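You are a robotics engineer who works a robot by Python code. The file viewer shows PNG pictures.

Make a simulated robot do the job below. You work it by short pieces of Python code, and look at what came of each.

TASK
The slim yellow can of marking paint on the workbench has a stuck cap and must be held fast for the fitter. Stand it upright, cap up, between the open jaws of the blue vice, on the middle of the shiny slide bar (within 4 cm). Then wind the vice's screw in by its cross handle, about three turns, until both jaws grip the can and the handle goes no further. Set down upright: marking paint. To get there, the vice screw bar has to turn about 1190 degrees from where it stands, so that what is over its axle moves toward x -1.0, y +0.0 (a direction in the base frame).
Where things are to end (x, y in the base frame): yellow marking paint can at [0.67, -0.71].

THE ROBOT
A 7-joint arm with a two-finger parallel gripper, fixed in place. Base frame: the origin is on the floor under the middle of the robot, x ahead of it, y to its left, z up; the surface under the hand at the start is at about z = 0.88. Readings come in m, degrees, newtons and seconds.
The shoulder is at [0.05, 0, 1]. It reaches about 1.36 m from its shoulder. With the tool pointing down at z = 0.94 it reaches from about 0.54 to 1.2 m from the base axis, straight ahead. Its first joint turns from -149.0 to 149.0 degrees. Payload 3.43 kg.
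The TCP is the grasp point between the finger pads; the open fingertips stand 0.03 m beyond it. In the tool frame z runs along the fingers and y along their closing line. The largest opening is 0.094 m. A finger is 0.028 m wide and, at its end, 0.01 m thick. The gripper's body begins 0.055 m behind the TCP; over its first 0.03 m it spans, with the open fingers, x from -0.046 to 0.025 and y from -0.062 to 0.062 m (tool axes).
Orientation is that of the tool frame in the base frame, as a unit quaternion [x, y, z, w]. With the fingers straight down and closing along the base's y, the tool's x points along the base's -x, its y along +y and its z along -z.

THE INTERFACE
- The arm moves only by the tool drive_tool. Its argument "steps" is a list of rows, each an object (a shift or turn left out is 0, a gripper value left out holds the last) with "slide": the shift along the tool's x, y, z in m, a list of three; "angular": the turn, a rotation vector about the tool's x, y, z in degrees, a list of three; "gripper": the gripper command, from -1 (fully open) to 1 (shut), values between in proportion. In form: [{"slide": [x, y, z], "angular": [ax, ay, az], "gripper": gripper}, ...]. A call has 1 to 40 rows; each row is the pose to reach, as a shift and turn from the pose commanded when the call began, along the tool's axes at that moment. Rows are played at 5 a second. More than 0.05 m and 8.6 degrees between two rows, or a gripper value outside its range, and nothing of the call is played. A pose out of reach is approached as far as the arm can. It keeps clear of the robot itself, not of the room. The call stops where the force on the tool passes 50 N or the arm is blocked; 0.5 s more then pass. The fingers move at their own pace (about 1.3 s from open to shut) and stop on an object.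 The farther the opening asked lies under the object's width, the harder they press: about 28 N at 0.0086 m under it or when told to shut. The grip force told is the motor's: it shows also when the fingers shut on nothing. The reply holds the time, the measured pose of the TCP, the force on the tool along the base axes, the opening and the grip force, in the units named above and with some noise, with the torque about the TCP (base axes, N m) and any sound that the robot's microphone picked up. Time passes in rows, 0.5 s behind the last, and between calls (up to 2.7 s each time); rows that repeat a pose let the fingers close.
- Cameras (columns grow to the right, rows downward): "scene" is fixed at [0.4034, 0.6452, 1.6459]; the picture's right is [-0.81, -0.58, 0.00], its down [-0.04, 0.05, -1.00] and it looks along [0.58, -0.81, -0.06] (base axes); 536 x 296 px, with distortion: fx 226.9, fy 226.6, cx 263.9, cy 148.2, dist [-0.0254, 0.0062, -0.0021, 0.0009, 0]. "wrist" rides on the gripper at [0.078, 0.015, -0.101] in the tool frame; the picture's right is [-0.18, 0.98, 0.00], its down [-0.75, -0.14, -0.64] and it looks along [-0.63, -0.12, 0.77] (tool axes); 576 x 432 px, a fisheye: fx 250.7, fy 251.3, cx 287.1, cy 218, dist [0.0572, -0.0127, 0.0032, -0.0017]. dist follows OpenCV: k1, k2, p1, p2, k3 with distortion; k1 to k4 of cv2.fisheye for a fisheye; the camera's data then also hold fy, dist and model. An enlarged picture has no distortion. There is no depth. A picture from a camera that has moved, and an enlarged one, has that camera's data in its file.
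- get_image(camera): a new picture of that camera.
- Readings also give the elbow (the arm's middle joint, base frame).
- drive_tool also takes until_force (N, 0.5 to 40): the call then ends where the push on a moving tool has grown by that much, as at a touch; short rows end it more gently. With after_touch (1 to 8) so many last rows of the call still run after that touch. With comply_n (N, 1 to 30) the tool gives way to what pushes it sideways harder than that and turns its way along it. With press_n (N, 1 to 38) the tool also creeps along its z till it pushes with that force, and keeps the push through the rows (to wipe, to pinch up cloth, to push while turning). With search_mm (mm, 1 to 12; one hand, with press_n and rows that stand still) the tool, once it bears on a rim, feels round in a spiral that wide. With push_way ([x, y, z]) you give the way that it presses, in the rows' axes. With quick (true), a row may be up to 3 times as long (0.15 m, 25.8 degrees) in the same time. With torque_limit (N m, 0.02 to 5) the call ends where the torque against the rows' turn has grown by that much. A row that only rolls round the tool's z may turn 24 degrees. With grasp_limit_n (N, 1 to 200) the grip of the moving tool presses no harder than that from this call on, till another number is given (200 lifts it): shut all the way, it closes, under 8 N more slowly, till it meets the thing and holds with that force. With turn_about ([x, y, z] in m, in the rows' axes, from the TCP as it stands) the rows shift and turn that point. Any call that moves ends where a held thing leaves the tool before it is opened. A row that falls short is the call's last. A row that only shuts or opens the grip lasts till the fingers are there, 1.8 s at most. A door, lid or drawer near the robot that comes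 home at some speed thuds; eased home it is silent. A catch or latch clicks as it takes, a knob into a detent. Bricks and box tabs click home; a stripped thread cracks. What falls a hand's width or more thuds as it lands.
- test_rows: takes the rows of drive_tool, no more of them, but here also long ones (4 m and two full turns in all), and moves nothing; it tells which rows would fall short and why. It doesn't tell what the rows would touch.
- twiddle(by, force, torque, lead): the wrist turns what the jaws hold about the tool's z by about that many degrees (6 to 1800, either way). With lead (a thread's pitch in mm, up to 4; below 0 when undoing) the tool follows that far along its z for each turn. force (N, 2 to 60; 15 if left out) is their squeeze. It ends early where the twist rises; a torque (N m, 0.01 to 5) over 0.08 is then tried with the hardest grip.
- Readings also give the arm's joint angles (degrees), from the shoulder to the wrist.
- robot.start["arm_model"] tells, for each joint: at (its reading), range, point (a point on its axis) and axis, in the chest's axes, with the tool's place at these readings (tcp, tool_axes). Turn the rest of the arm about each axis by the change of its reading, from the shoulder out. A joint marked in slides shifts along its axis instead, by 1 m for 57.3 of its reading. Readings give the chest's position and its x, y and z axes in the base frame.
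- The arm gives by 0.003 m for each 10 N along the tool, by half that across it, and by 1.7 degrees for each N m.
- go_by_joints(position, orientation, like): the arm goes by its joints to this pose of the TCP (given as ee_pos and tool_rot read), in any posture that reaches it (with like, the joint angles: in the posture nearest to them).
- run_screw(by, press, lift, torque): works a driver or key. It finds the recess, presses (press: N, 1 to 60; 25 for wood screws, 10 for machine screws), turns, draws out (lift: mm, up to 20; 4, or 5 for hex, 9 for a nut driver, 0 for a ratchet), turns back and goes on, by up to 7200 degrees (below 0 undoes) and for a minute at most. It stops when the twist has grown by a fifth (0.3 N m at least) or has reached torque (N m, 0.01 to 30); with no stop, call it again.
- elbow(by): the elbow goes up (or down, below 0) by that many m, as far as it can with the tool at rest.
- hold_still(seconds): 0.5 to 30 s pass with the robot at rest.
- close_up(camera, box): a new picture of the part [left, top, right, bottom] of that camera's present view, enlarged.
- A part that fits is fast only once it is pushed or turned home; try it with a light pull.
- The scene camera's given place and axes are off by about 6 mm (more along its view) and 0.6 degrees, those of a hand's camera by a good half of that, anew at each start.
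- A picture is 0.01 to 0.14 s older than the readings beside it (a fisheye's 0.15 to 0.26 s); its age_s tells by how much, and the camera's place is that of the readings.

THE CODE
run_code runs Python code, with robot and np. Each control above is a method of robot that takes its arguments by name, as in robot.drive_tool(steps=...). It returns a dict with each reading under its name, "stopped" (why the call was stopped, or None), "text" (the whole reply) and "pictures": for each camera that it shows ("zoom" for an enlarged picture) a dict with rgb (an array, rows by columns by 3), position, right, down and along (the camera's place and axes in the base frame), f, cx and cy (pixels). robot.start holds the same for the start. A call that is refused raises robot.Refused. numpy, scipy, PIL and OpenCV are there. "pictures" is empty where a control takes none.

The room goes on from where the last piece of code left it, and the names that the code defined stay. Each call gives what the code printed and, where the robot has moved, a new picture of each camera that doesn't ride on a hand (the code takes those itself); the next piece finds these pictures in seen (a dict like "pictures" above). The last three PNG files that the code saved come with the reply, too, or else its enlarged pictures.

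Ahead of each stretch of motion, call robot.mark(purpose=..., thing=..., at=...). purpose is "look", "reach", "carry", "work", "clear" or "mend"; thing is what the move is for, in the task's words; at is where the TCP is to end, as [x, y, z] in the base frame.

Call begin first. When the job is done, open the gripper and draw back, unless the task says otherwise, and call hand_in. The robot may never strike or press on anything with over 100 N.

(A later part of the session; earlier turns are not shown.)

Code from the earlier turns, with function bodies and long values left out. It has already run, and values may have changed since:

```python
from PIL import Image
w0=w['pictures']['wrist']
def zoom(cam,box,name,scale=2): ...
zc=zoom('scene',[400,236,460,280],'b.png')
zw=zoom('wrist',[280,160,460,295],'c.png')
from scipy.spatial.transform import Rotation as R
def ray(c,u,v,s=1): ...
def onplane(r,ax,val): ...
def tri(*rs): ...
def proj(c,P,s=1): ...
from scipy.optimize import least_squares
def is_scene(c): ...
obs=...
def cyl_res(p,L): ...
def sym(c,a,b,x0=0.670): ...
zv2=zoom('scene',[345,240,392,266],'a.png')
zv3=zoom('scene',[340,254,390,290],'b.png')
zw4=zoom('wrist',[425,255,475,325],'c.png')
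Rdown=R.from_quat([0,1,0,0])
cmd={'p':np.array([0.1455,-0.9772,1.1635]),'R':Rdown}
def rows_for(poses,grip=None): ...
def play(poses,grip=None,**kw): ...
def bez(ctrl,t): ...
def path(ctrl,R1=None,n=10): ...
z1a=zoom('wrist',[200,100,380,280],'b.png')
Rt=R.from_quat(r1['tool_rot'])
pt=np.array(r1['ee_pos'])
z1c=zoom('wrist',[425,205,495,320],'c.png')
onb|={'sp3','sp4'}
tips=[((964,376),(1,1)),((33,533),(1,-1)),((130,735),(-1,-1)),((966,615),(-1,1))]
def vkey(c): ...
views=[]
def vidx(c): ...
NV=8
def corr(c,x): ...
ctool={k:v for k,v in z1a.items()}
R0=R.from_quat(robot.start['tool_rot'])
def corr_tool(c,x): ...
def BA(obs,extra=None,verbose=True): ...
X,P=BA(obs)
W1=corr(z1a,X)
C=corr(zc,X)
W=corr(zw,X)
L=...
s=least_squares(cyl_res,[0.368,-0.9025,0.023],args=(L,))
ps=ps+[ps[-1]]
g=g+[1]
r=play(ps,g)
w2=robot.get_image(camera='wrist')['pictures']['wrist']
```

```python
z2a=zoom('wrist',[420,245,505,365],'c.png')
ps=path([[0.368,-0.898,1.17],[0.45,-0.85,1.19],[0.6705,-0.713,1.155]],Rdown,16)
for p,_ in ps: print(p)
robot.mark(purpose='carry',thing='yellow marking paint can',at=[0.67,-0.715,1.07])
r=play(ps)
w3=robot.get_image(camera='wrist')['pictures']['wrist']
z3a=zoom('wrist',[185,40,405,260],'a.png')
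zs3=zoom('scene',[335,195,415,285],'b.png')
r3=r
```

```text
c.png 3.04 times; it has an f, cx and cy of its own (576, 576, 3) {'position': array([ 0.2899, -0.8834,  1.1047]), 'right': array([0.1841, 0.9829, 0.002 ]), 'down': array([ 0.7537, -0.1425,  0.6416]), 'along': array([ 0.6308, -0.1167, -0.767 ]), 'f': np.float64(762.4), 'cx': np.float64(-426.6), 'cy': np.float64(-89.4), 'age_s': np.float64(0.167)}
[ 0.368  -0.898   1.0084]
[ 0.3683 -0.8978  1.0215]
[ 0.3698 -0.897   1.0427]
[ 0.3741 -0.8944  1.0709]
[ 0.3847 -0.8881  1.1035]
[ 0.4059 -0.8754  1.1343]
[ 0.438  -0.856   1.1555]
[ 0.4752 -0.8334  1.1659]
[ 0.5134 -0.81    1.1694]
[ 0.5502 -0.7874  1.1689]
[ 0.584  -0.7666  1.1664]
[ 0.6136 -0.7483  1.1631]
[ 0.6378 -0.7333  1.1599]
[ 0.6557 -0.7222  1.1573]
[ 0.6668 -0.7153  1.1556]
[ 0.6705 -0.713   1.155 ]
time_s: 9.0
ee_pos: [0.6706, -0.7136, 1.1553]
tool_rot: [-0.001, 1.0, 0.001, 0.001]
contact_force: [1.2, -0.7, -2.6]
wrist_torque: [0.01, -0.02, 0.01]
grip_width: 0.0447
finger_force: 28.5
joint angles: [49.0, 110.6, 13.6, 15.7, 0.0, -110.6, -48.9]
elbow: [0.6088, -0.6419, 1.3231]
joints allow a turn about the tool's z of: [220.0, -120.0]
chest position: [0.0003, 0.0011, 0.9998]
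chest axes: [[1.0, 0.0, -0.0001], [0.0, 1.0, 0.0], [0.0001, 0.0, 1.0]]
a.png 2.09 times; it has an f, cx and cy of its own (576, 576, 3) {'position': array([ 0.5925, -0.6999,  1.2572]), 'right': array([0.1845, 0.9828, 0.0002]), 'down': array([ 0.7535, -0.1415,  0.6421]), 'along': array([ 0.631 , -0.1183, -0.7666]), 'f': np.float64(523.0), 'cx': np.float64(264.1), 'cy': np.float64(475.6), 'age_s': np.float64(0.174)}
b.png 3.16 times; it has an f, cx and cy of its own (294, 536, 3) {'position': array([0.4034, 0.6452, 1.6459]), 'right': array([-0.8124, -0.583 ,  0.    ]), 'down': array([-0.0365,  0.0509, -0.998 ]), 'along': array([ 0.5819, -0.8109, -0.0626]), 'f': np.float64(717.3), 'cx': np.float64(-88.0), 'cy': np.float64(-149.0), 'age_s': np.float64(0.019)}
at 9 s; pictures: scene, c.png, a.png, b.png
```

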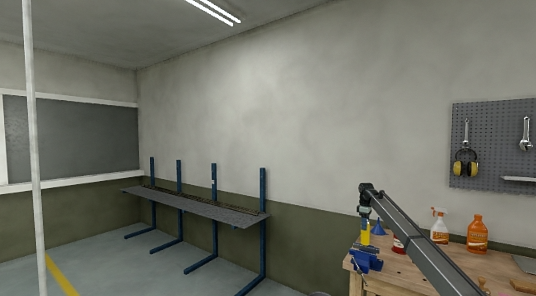

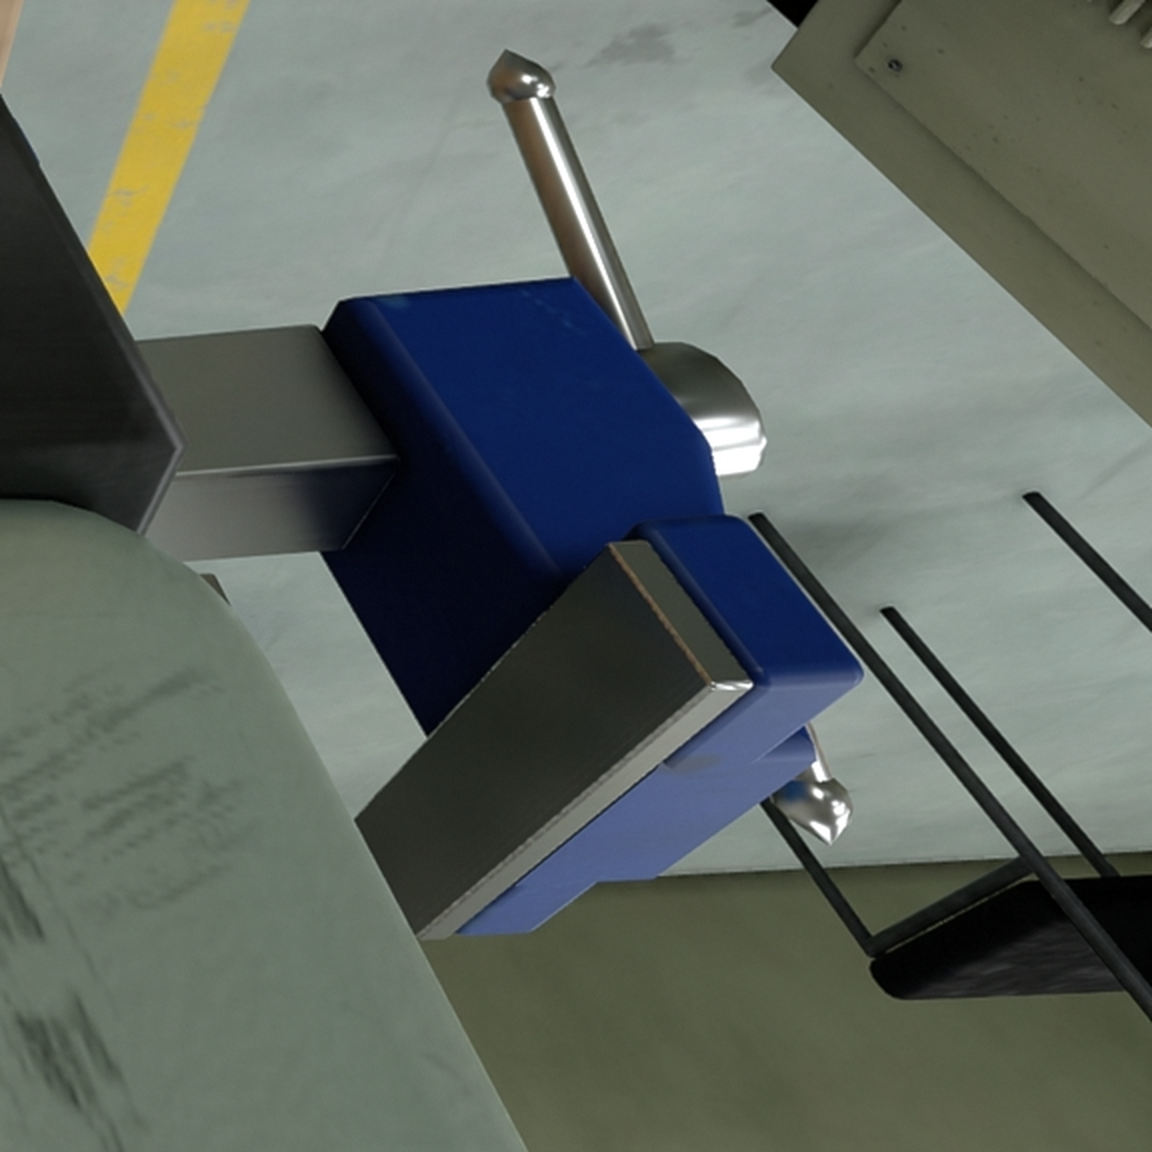

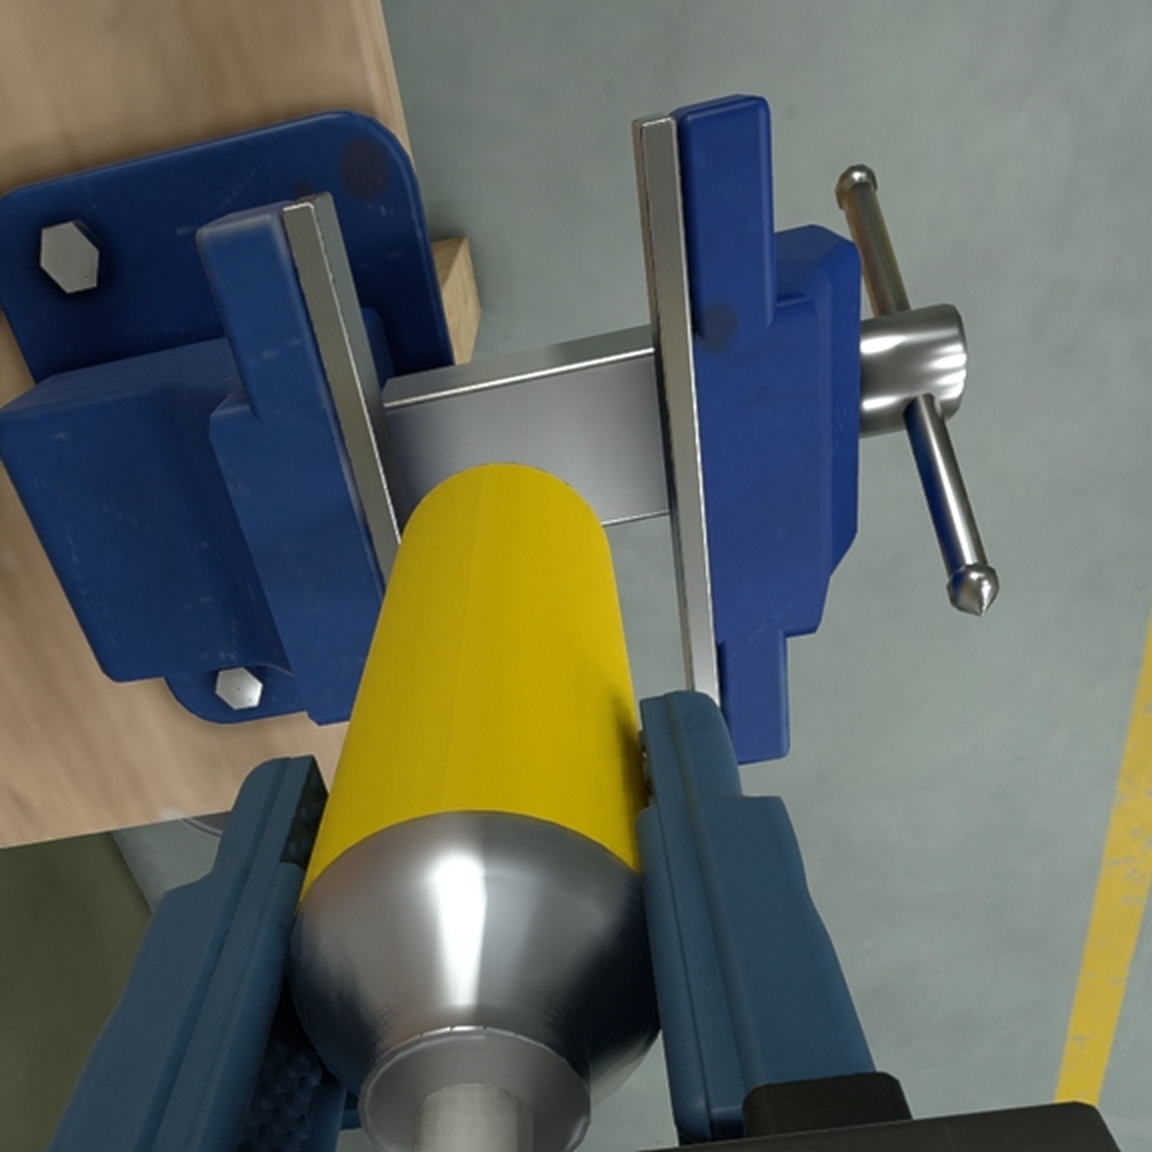

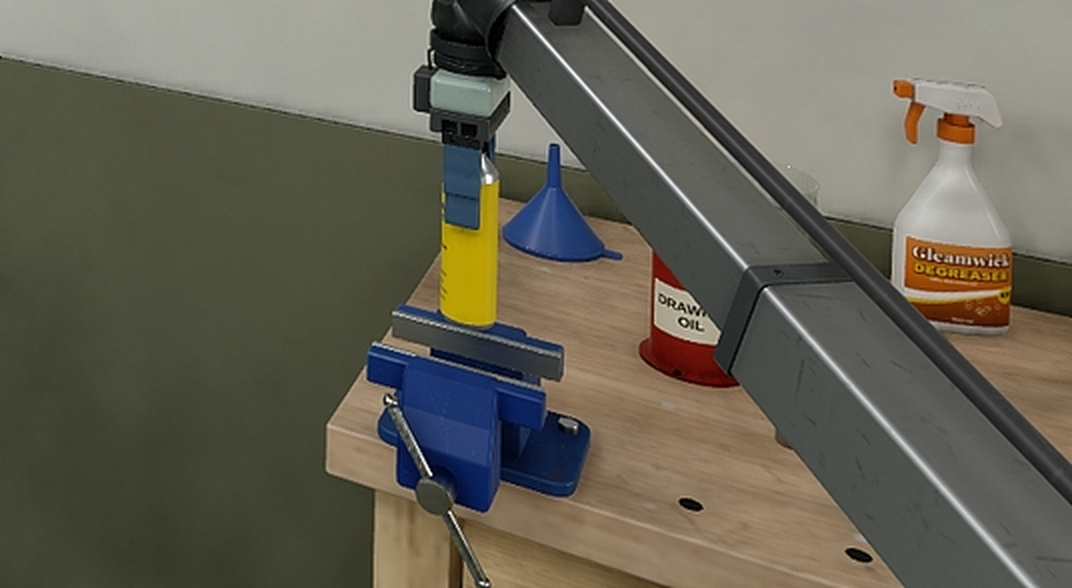

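```python
obs['ball']+=[(z3a,973,587)]
obs['ball2']+=[(z2a,521,82),(z3a,857,187)]
obs['mj']+=[(z2a,712,686),(z3a,641,123)]
obs['vbolt']=[(zv2,794,452),(z1a,926,897),(z3a,69,257)]
obs['fj']=[(zv2,765,229),(z3a,314,204)]
obs['h4'].append((w2,786,253.5));obs['h5'].append((w2,775.5,439.5))
X,P=BA(obs)
W3=corr(z3a,X);W2=corr(z2a,X)
zj=(P['mj'][2]+P['fj'][2])/2
print('fixed edge',[onplane(ray(W3,*uv,2),2,zj) for uv in [(314,204),(397,545)]])
print('mov edge',[onplane(ray(W3,*uv,2),2,zj) for uv in [(641,123),(694,688)]])
# slide bar top edges (lines along y)
def line_y(*rs):
    A=[];b=[]
    for o,d in rs:
        n=np.array([-d[2],d[0]]);n/=np.linalg.norm(n);A.append(n);b.append(n@o[[0,2]])
    return np.linalg.lstsq(np.array(A),np.array(b),rcond=None)[0]
print('near',line_y(ray(W3,390,406,2),ray(W3,650,351,2),ray(W2,180,473,2),ray(W2,395,458,2)))
print('far',line_y(ray(W3,606,525,2),ray(W3,668,513,2),ray(W2,185,561,2),ray(W2,340,549,2)))
print('bolt2',onplane(ray(W3,239,689,2),2,P['vbolt'][2]))
hub=(P['ball']+P['ball2'])/2;print('hub',hub,np.linalg.norm(P['ball']-P['ball2'])/2)
print('hub face',onplane(ray(W3,955,305,2),2,hub[2]-0.004),onplane(ray(W3,965,365,2),2,hub[2]+0.015),onplane(ray(W3,862,318,2),2,hub[2]-0.004),onplane(ray(W3,862,437,2),2,hub[2]+0.004))
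print('body front',onplane(ray(W2,573,278,2),0,0.635),onplane(ray(W2,708,440,2),0,0.635))
L=[(W3,402,545),(W3,608,545),(W3,325,810),(W3,632,700)]
s=least_squares(lambda p:cyl_res(np.r_[p,0.0225],L),[0.67,-0.713]);print('can',s.x,s.fun)
```

```text
cost 21.35900935517522 scene [-0.0076 -0.0062 -0.0026] [0.6071 0.0926 0.1848] wrist [ 0.0056 -0.0031  0.0001] [-0.1037 -0.2817 -0.1842] zb 0.8769030902913374 tips [-0.0003  0.0001 -0.0002]
green [ 0.433  -0.9566  0.9611] [0.001  0.0006 0.0016] [[0.2, 0.6], [-0.4, 0.8], [0.3, -0.4]]
ball [ 0.7109 -0.6022  0.9891] [0.0012 0.0008 0.0017] [[0.2, -0.9], [1.1, -0.2], [-0.8, -0.6], [-0.1, 0.6]]
h3 [ 0.2614 -0.7916  0.877 ] [0.001  0.0008 0.0016] [[-0.5, 0.3], [-0.3, -0.1], [-0.3, -0.1], [0.7, 0.2]]
h2 [ 0.1411 -0.7914  0.8769] [0.001  0.001  0.0016] [[-0.0, -0.2]]
h4 [ 0.3817 -0.7918  0.8769] [0.001  0.0007 0.0016] [[0.1, 0.3], [-0.2, -0.3], [0.6, 0.8]]
h5 [ 0.5021 -0.7919  0.8769] [0.0011 0.0008 0.0016] [[0.4, 0.4], [0.4, -0.2], [-0.1, 1.5]]
sp1 [ 0.2258 -0.9151  0.8769] [0.001  0.0007 0.0016] [[-0.1, 0.1], [0.4, -0.6], [-0.8, 1.1]]
sp2 [ 0.2188 -0.9872  0.8769] [0.001  0.0008 0.0016] [[-0.8, -0.7], [0.1, -0.5]]
ring [ 0.4326 -1.0769  0.9   ] [0.0012 0.0009 0.0018] [[0.9, 1.1], [0.2, -0.2], [-0.8, 3.1]]
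bolt [ 0.533  -1.0331  0.8822] [0.0013 0.0009 0.0018] [[0.5, -0.3], [-1.4, 0.7], [1.6, -0.6]]
padc [ 0.2386 -0.9448  0.8934] [0.001  0.0007 0.0017] [[-0.1, -0.1], [0.0, -0.1]]
lidc [ 0.238  -1.0862  0.8873] [0.0011 0.0009 0.0019] [[-1.0, -1.0], [0.1, -0.8]]
stamp [ 0.1506 -0.8368  0.9395] [0.001  0.0008 0.0017] [[1.8, 0.6], [-0.1, 1.4]]
cap [ 0.369 -0.898  1.045] [0.001  0.0005 0.0016] [[-0.6, -0.5], [0.0, -0.3]]
vbolt [ 0.6055 -0.8325  0.899 ] [0.0011 0.0008 0.0016] [[0.2, 0.2], [-0.2, 0.4], [0.2, -0.1]]
sp3 [ 0.3797 -0.821   0.8769] [0.001  0.0007 0.0016] [[0.0, 0.1], [0.0, 1.2], [-0.0, -0.9]]
sp4 [ 0.5357 -0.9665  0.8769] [0.0012 0.0009 0.0016] [[0.5, -0.1], [0.1, 0.4]]
ball2 [ 0.6354 -0.6016  0.8569] [0.0012 0.0009 0.0017] [[-0.4, -0.7], [-0.4, 0.0], [0.0, -0.5], [0.7, -0.3]]
mj [ 0.6017 -0.6757  1.0018] [0.001  0.0006 0.0015] [[1.1, 0.7], [0.4, -0.1], [-0.3, 0.4], [0.0, 0.8]]
fj [ 0.6018 -0.7407  1.0025] [0.001  0.0007 0.0016] [[-2.2, -0.1], [-0.6, -1.4]]
fixed edge [array([ 0.6021, -0.7407,  1.0022]), array([ 0.6693, -0.7421,  1.0022])]
mov edge [array([ 0.6016, -0.6757,  1.0022]), array([ 0.719 , -0.6758,  1.0022])]
near [0.6524 0.9373]
far [0.6948 0.9383]
bolt2 [ 0.741  -0.8327  0.899 ]
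hub [ 0.6731 -0.6019  0.923 ] 0.0761329137485891
hub face [ 0.6603 -0.5893  0.919 ] [ 0.6712 -0.5916  0.938 ] [ 0.6587 -0.6145  0.919 ] [ 0.6875 -0.6159  0.927 ]
body front [ 0.635  -0.6243  0.9096] [ 0.635  -0.6238  0.947 ]
can [ 0.6703 -0.7153] [-0.0001 -0.      0.0001  0.    ]
at 9 s; pictures: none, as the robot has not moved
```

```python
robot.mark(purpose='carry',thing='yellow marking paint can',at=[0.673,-0.716,1.065])
ps=path([[0.6732,-0.7145,1.14],[0.6732,-0.7145,1.074]],Rdown,7)
r=play(ps)
r4=r
z4a=zoom('wrist',[185,40,405,260],'a.png')
z4b=zoom('wrist',[215,90,295,170],'b.png')
z4c=zoom('wrist',[330,40,490,200],'c.png')
```

```text
time_s: 10.8
ee_pos: [0.6741, -0.7146, 1.0755]
tool_rot: [-0.001, 1.0, 0.001, 0.001]
contact_force: [-1.3, -1.3, -2.1]
wrist_torque: [0.01, -0.04, -0.02]
grip_width: 0.0447
finger_force: 27.6
joint angles: [48.9, 106.2, 12.9, 15.0, 0.0, -106.2, -48.9]
elbow: [0.6113, -0.6434, 1.2464]
joints allow a turn about the tool's z of: [220.0, -120.0]
chest position: [0.0002, 0.0011, 0.9998]
chest axes: [[1.0, 0.0, 0.0], [0.0, 1.0, 0.0], [0.0, 0.0, 1.0]]
a.png 2.09 times; it has an f, cx and cy of its own (576, 576, 3) {'position': array([ 0.5964, -0.7004,  1.1761]), 'right': array([0.1847, 0.9828, 0.    ]), 'down': array([ 0.7541, -0.1417,  0.6413]), 'along': array([ 0.6302, -0.1184, -0.7673]), 'f': np.float64(523.0), 'cx': np.float64(264.1), 'cy': np.float64(475.6), 'age_s': np.float64(0.194)}
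b.png 6.19 times; it has an f, cx and cy of its own (576, 576, 3) {'position': array([ 0.5964, -0.7004,  1.1761]), 'right': array([0.1847, 0.9828, 0.    ]), 'down': array([ 0.7541, -0.1417,  0.6413]), 'along': array([ 0.6302, -0.1184, -0.7673]), 'f': np.float64(1551.1), 'cx': np.float64(508.3), 'cy': np.float64(874.9), 'age_s': np.float64(0.194)}
c.png 2.15 times; it has an f, cx and cy of its own (576, 576, 3) {'position': array([ 0.5964, -0.7004,  1.1761]), 'right': array([0.1847, 0.9828, 0.    ]), 'down': array([ 0.7541, -0.1417,  0.6413]), 'along': array([ 0.6302, -0.1184, -0.7673]), 'f': np.float64(538.2), 'cx': np.float64(-93.1), 'cy': np.float64(600.1), 'age_s': np.float64(0.194)}
at 11 s; pictures: scene, a.png, b.png, c.png
```

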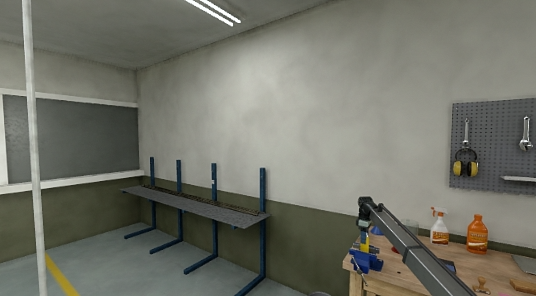

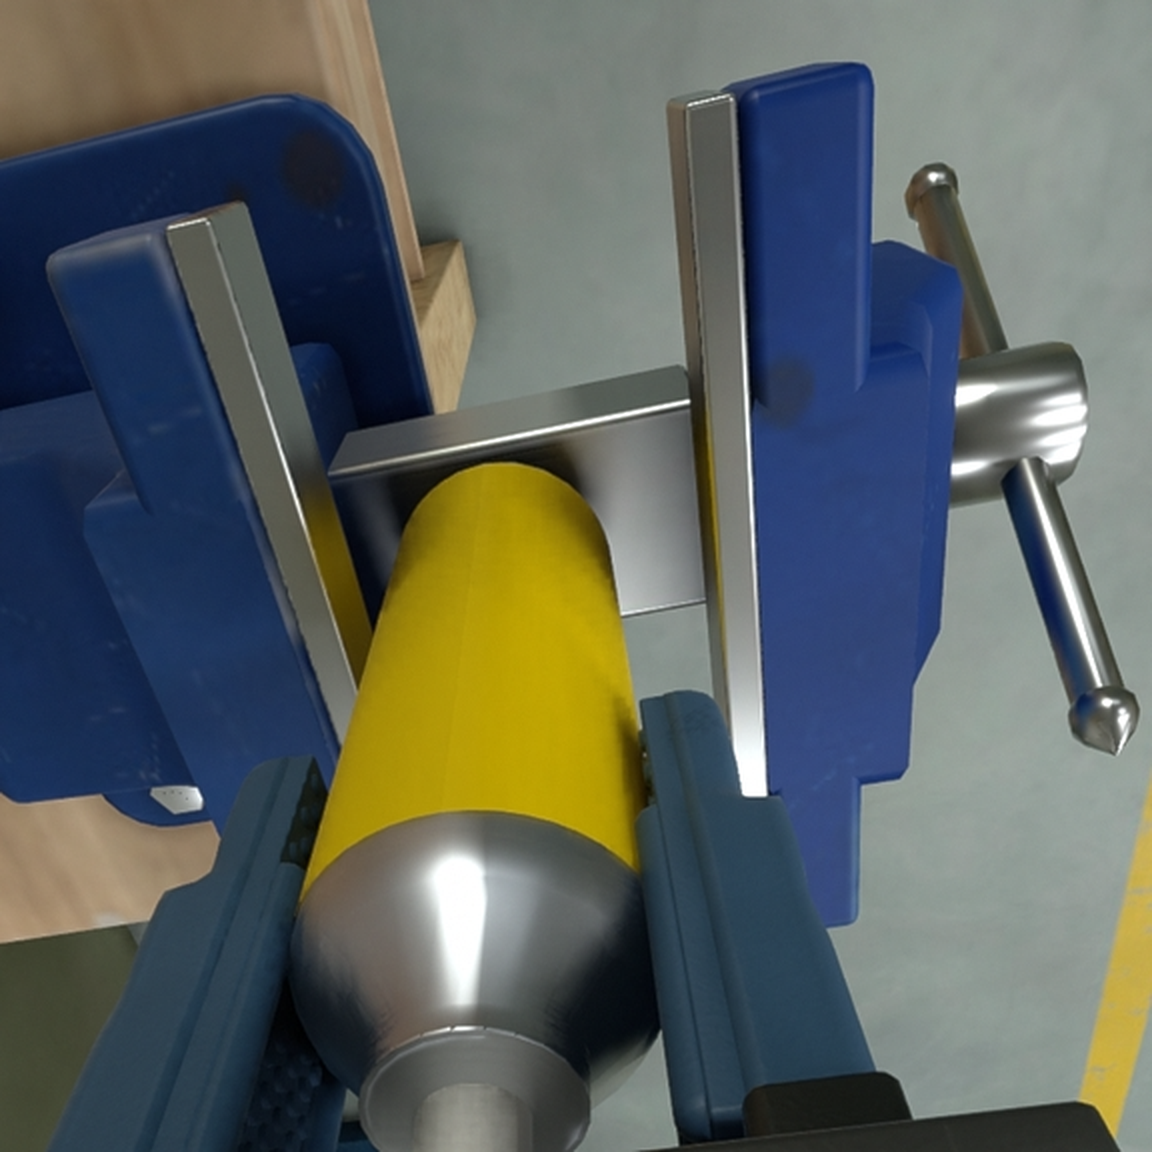

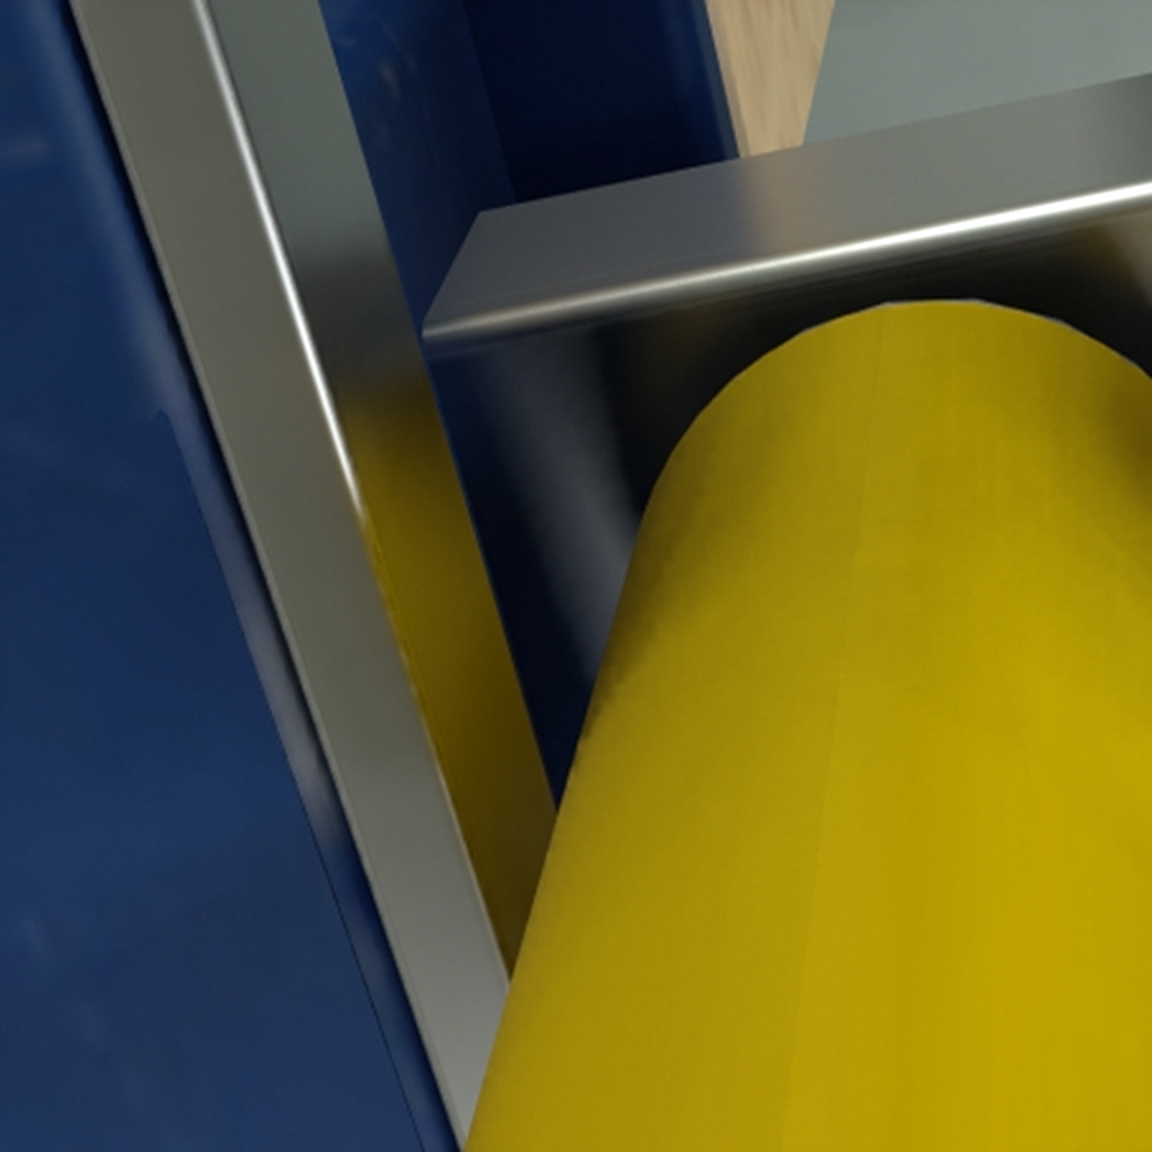

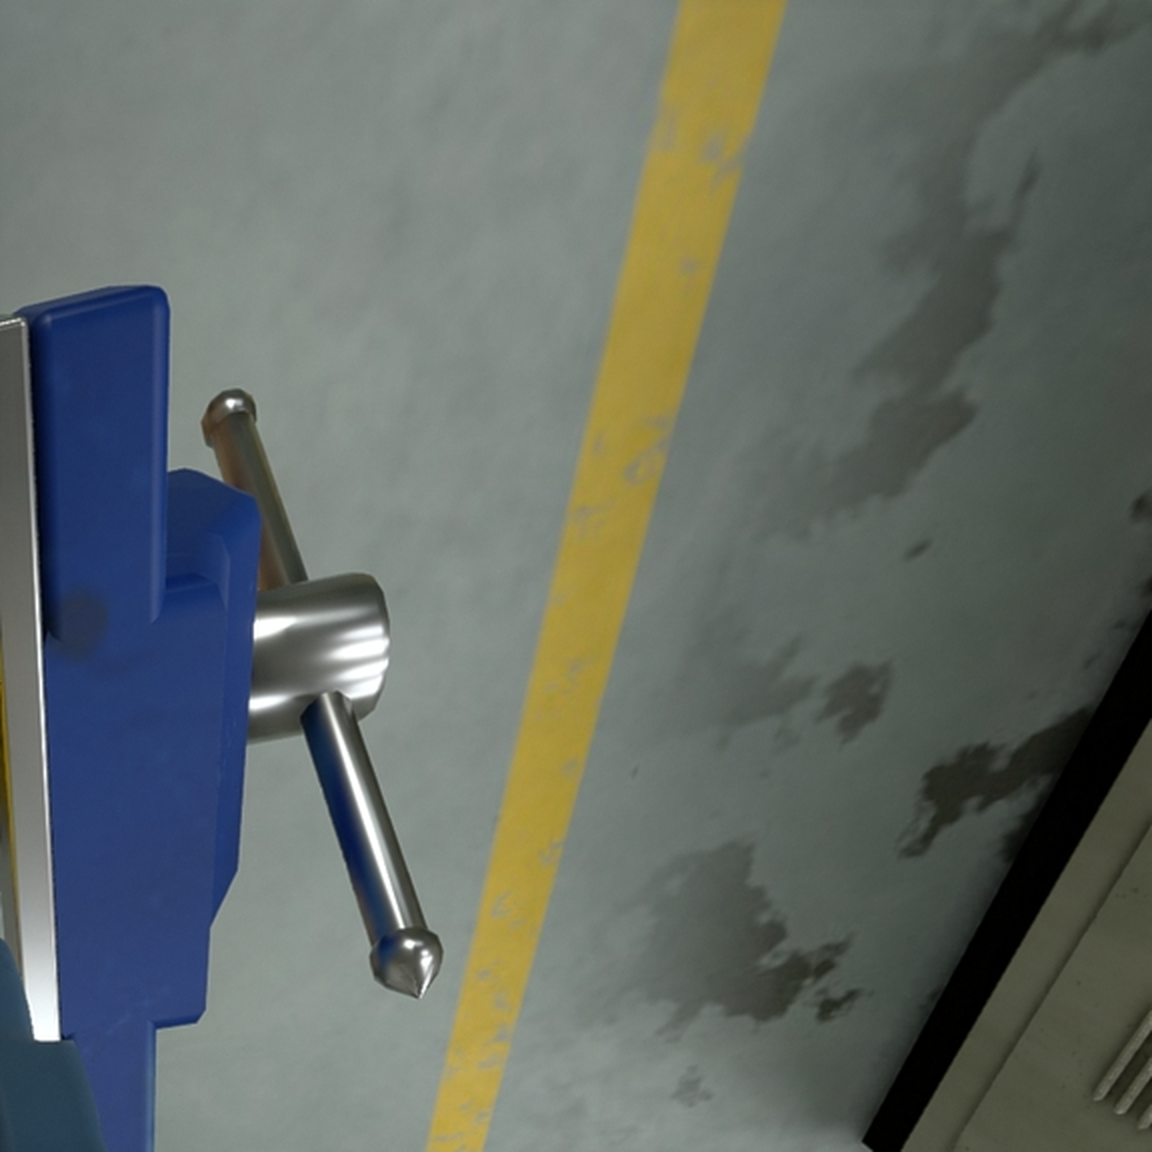

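```python
obs['ball']+=[(z4a,1104,717)]
obs['ball2']+=[(z4a,932,194)]
obs['mj']+=[(z4a,687,105)]
obs['fj']+=[(z4a,211,219)]
X,P=BA(obs,verbose=False)
print({k:P[k] for k in ('ball','ball2','mj','fj')},X[12])
W4=corr(z4a,X);W3=corr(z3a,X);W2=corr(z2a,X)
zj=(P['mj'][2]+P['fj'][2])/2
print('fixed edge',[onplane(ray(W4,*uv,2),2,zj) for uv in [(211,219),(359,691)]])
print('mov edge',[onplane(ray(W4,*uv,2),2,zj) for uv in [(687,105),(733,745)]])
print('near',line_y(ray(W4,332,473,2),ray(W4,688,403,2),ray(W2,180,473,2),ray(W2,395,458,2)))
print('far',line_y(ray(W4,622,616,2),ray(W4,704,603,2),ray(W2,185,561,2),ray(W2,340,549,2)))
L=[(W4,402,545),(W4,608,545),(W4,325,810),(W4,632,700)]
s=least_squares(lambda p:cyl_res(np.r_[p,0.0225],L),[0.67,-0.713]);print('can',s.x,s.fun)
print('can front bottom',onplane(ray(W4,500,463,2),2,1.0745-0.125))
hub=(P['ball']+P['ball2'])/2;print('hub',hub,np.linalg.norm(P['ball']-P['ball2'])/2, np.degrees(np.arctan2(*(P['ball']-P['ball2'])[[0,2]])))
print('bar dia',np.linalg.norm(ray(W4,1066,675,2)[1]-ray(W4,1112,660,2)[1])*np.linalg.norm(W4['position']-P['ball']))
```

```text
{'ball': array([ 0.7107, -0.6025,  0.988 ]), 'ball2': array([ 0.6351, -0.602 ,  0.856 ]), 'mj': array([ 0.6016, -0.6758,  1.001 ]), 'fj': array([ 0.6017, -0.7407,  1.0018])} 0.876528774609252
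fixed edge [array([ 0.6017, -0.7408,  1.0014]), array([ 0.6725, -0.7409,  1.0014])]
mov edge [array([ 0.6016, -0.6758,  1.0014]), array([ 0.6956, -0.6757,  1.0014])]
near [0.6516 0.9367]
far [0.694  0.9376]
can [ 0.6744 -0.7157] [-0. -0.  0.  0.]
can front bottom [ 0.6528 -0.7124  0.9495]
hub [ 0.6729 -0.6022  0.922 ] 0.0760868576538408 29.765969085605622
bar dia 0.00812882654399437
at 11 s; pictures: none, as the robot has not moved
```

```python
robot.mark(purpose='carry',thing='yellow marking paint can',at=[0.6725,-0.7163,1.064])
ps=[([0.6728,-0.7155,1.070],Rdown),([0.6723,-0.7163,1.067],Rdown)]+[([0.6723,-0.7163,z],Rdown) for z in np.arange(1.0655,1.057,-0.0012)]
r=play(ps,until_force=3.0)
z5a=zoom('wrist',[185,40,405,260],'a.png')
```

```text
time_s: 12.3
ee_pos: [0.6723, -0.7159, 1.0648]
tool_rot: [-0.001, 1.0, 0.001, 0.001]
contact_force: [0.9, 0.1, -1.6]
wrist_torque: [0.02, -0.03, 0.0]
grip_width: 0.0447
finger_force: 27.4
joint angles: [49.0, 105.7, 12.9, 15.0, 0.1, -105.8, -49.0]
elbow: [0.61, -0.6439, 1.239]
joints allow a turn about the tool's z of: [220.0, -120.0]
chest position: [0.0002, 0.0011, 0.9998]
chest axes: [[1.0, 0.0, 0.0], [0.0, 1.0, 0.0], [0.0, 0.0, 1.0]]
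stopped in row 5: the force on the tool changed by as much as was asked; the commanded pose now lies on the row's line, as far along as the tool got
a.png 2.09 times; it has an f, cx and cy of its own (576, 576, 3) {'position': array([ 0.5932, -0.7013,  1.1674]), 'right': array([0.1841, 0.9829, 0.0016]), 'down': array([ 0.7527, -0.142 ,  0.6428]), 'along': array([ 0.6321, -0.1172, -0.766 ]), 'f': np.float64(523.0), 'cx': np.float64(264.1), 'cy': np.float64(475.6), 'age_s': np.float64(0.171)}
at 12 s; pictures: scene, a.png
```

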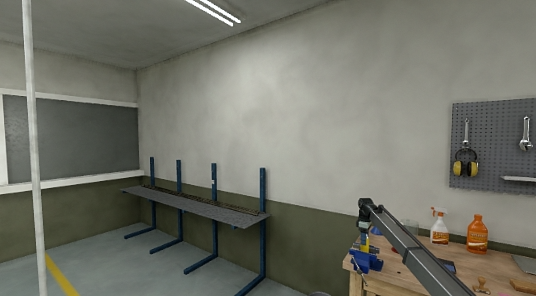

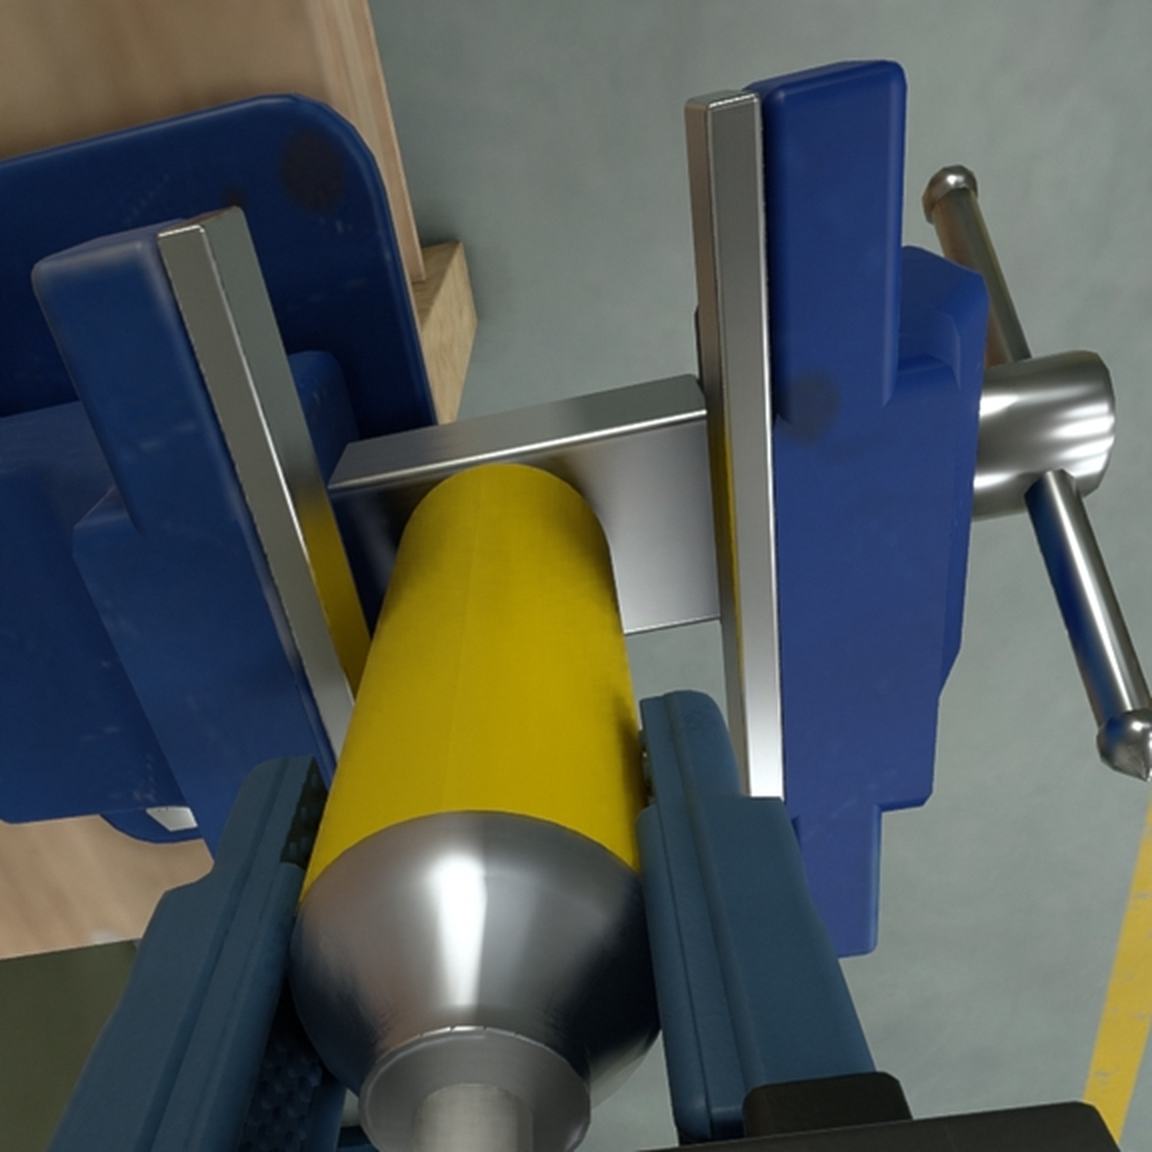

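```python
cmd['p']=np.array([0.6723,-0.7163,1.0645]);cmd['R']=Rdown
Rh=R.from_rotvec([-np.pi/2,0,0])*Rdown
print(Rh.as_matrix())
HX,HZ=0.6729,0.9225; RC=0.055; Y0=-0.586; PH0=-62.
def crank(ph,rc=RC):
    adv=max(0,(ph+50)/360*0.006)
    return np.array([HX-rc*np.sin(np.radians(ph)),Y0-adv,HZ+rc*np.cos(np.radians(ph))])
pre=crank(PH0)+[0,0.03,0]
ctrl=[[0.672,-0.716,1.17],[0.672,-0.72,1.27],[0.70,-0.53,1.15],[0.7215,-0.52,0.96],pre]
n=22
pp=[p for p,_ in path(ctrl,None,n)]
fr=np.clip((np.arange(1,n+1)-6)/15.,0,1); fr=0.55*fr+0.45*(0.5-0.5*np.cos(np.pi*fr))
transit=[(p,R.from_rotvec([-np.pi/2*f,0,0])*Rdown) for p,f in zip(pp,fr)]
gt=list(np.clip(-0.7+(np.arange(1,n+1)-11)/8*1.7,-0.7,1))
def fingers(p,Rr,g):
    w=0.094*(1-g)/4
    pts=[[a,s*(w+b),c] for a in(-0.014,0,0.014) for s in(-1,1) for b in(0,0.012) for c in np.linspace(-0.055,0.03,12)]
    return p+Rr.apply(pts)
def dcan(Q):
    zs=np.linspace(0.937,1.106,60);rs=np.interp(zs,[0.937,1.07,1.09,1.092,1.106],[0.0225,0.0225,0.012,0.006,0.006])
    rho=np.hypot(Q[:,0]-0.673,Q[:,1]+0.717)
    return np.min(np.hypot(np.maximum(rho[:,None]-rs,0),Q[:,2:3]-zs))
bar=np.linspace(P['ball'],P['ball2'],30)
prev=(cmd['p'],cmd['R'])
for (p,Rr),g in zip(transit,gt):
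    Q=fingers(p,Rr,g)
    print(p,round(np.linalg.norm(p-prev[0]),3),round(np.degrees((prev[1].inv()*Rr).magnitude()),1),round(g,2),'can',round(dcan(Q),3),'bar',round(np.min(np.linalg.norm(Q[:,None]-bar,axis=2)),3));prev=(p,Rr)
print(robot.test_rows(steps=rows_for(transit+[(crank(a),Rh) for a in np.arange(-62,330,30)]))['text'])
```

```text
[[-1.  0.  0.]
 [ 0.  0. -1.]
 [-0. -1. -0.]]
[ 0.6723 -0.7163  1.0667] 0.002 0.0 -0.7 can 0.017 bar 0.082
[ 0.6723 -0.7163  1.0731] 0.006 0.0 -0.7 can 0.017 bar 0.086
[ 0.6723 -0.7162  1.0837] 0.011 0.0 -0.7 can 0.017 bar 0.093
[ 0.6723 -0.7159  1.0982] 0.015 0.0 -0.7 can 0.016 bar 0.104
[ 0.6724 -0.7147  1.1163] 0.018 0.0 -0.7 can 0.021 bar 0.118
[ 0.673  -0.7114  1.1374] 0.021 0.0 -0.7 can 0.028 bar 0.134
[ 0.6744 -0.7027  1.1598] 0.024 3.7 -0.7 can 0.034 bar 0.149
[ 0.6781 -0.6824  1.1754] 0.026 4.6 -0.7 can 0.046 bar 0.155
[ 0.6833 -0.6551  1.1723] 0.028 5.4 -0.7 can 0.048 bar 0.144
[ 0.6886 -0.6302  1.1575] 0.029 6.1 -0.7 can 0.046 bar 0.124
[ 0.6935 -0.6085  1.1372] 0.03 6.7 -0.7 can 0.051 bar 0.103
[ 0.6982 -0.5898  1.1139] 0.03 7.2 -0.49 can 0.065 bar 0.083
[ 0.7027 -0.5742  1.0892] 0.03 7.4 -0.27 can 0.075 bar 0.065
[ 0.7068 -0.5617  1.0641] 0.028 7.5 -0.06 can 0.088 bar 0.051
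[ 0.7104 -0.5524  1.0395] 0.027 7.4 0.15 can 0.102 bar 0.041
[ 0.7137 -0.5462  1.0163] 0.024 7.2 0.36 can 0.112 bar 0.036
[ 0.7164 -0.5431  0.9954] 0.021 6.7 0.57 can 0.119 bar 0.029
[ 0.7186 -0.5428  0.9774] 0.018 6.1 0.79 can 0.122 bar 0.027
[ 0.7202 -0.5451  0.9632] 0.014 5.4 1.0 can 0.122 bar 0.026
[ 0.7211 -0.5494  0.9536] 0.011 4.6 1.0 can 0.119 bar 0.024
[ 0.7214 -0.554   0.9492] 0.006 3.7 1.0 can 0.115 bar 0.021
[ 0.7215 -0.556   0.9483] 0.002 0.0 1.0 can 0.113 bar 0.02
every row is in reach
at 12 s; pictures: scene
```

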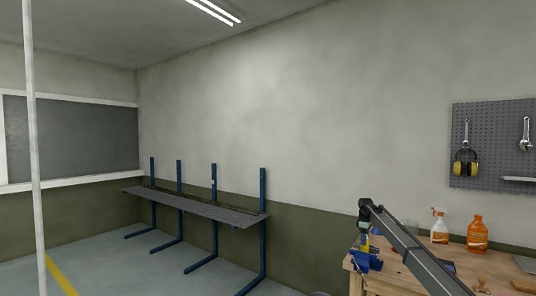

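```python
robot.mark(purpose='clear',thing='yellow marking paint can',at=cmd['p'].tolist())
r=play([(cmd['p'].copy(),Rdown)],-0.7)
z6a=zoom('wrist',[185,40,405,260],'a.png')
def ymask(z):
    a=z['rgb'].astype(int); return (a[...,0]>110)&(a[...,1]>90)&(a[...,2]<45)
m0,m1=ymask(z5a),ymask(z6a); iou=(m0&m1).sum()/(m0|m1).sum(); print('iou',iou)
if iou>0.85 and r['grip_width']>0.07:
    robot.mark(purpose='reach',thing='cross handle of the vice',at=crank(PH0).tolist())
    r=play(transit,gt)
    r7=r
    w7=robot.get_image(camera='wrist')['pictures']['wrist']
    Image.fromarray(w7['rgb']).resize((1152,864),Image.LANCZOS).save('b.png')
    zs7=zoom('scene',[330,220,410,294],'c.png')
```

```text
time_s: 13.2
ee_pos: [0.6723, -0.7159, 1.0648]
tool_rot: [-0.001, 1.0, 0.001, 0.001]
contact_force: [0.9, 0.8, -0.6]
mean force: [-0.16, -0.04, -0.47]
wrist_torque: [0.02, 0.01, -0.01]
grip_width: 0.0793
finger_force: 0.0
joint angles: [49.0, 105.7, 12.9, 15.0, 0.1, -105.8, -49.0]
elbow: [0.61, -0.6439, 1.239]
joints allow a turn about the tool's z of: [220.0, -120.0]
chest position: [0.0002, 0.0011, 0.9998]
chest axes: [[1.0, 0.0, 0.0], [0.0, 1.0, 0.0], [0.0, 0.0, 1.0]]
a.png 2.09 times; it has an f, cx and cy of its own (576, 576, 3) {'position': array([ 0.5932, -0.7013,  1.1674]), 'right': array([0.1842, 0.9829, 0.0016]), 'down': array([ 0.7527, -0.142 ,  0.6428]), 'along': array([ 0.6321, -0.1172, -0.766 ]), 'f': np.float64(523.0), 'cx': np.float64(264.1), 'cy': np.float64(475.6), 'age_s': np.float64(0.189)}
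iou 0.9396082445447355
time_s: 17.9
ee_pos: [0.7199, -0.5563, 0.9491]
tool_rot: [0.002, -0.706, 0.708, -0.001]
contact_force: [0.4, 0.2, 0.1]
wrist_torque: [-0.02, 0.0, 0.01]
grip_width: 0.0
finger_force: 22.0
joint angles: [28.0, 86.1, 6.5, 8.4, -92.3, -61.9, 4.4]
elbow: [0.6316, -0.3075, 0.9537]
joints allow a turn about the tool's z of: [160.0, -170.0]
chest position: [0.0002, 0.0011, 0.9998]
chest axes: [[1.0, 0.0, 0.0], [0.0, 1.0, 0.0], [0.0, 0.0, 1.0]]
c.png 3.82 times; it has an f, cx and cy of its own (294, 536, 3) {'position': array([0.4034, 0.6452, 1.6459]), 'right': array([-0.8124, -0.583 ,  0.    ]), 'down': array([-0.0365,  0.0509, -0.998 ]), 'along': array([ 0.5819, -0.8109, -0.0626]), 'f': np.float64(866.1), 'cx': np.float64(-142.7), 'cy': np.float64(-276.3), 'age_s': np.float64(0.038)}
at 18 s; pictures: scene, a.png, b.png, c.png
```

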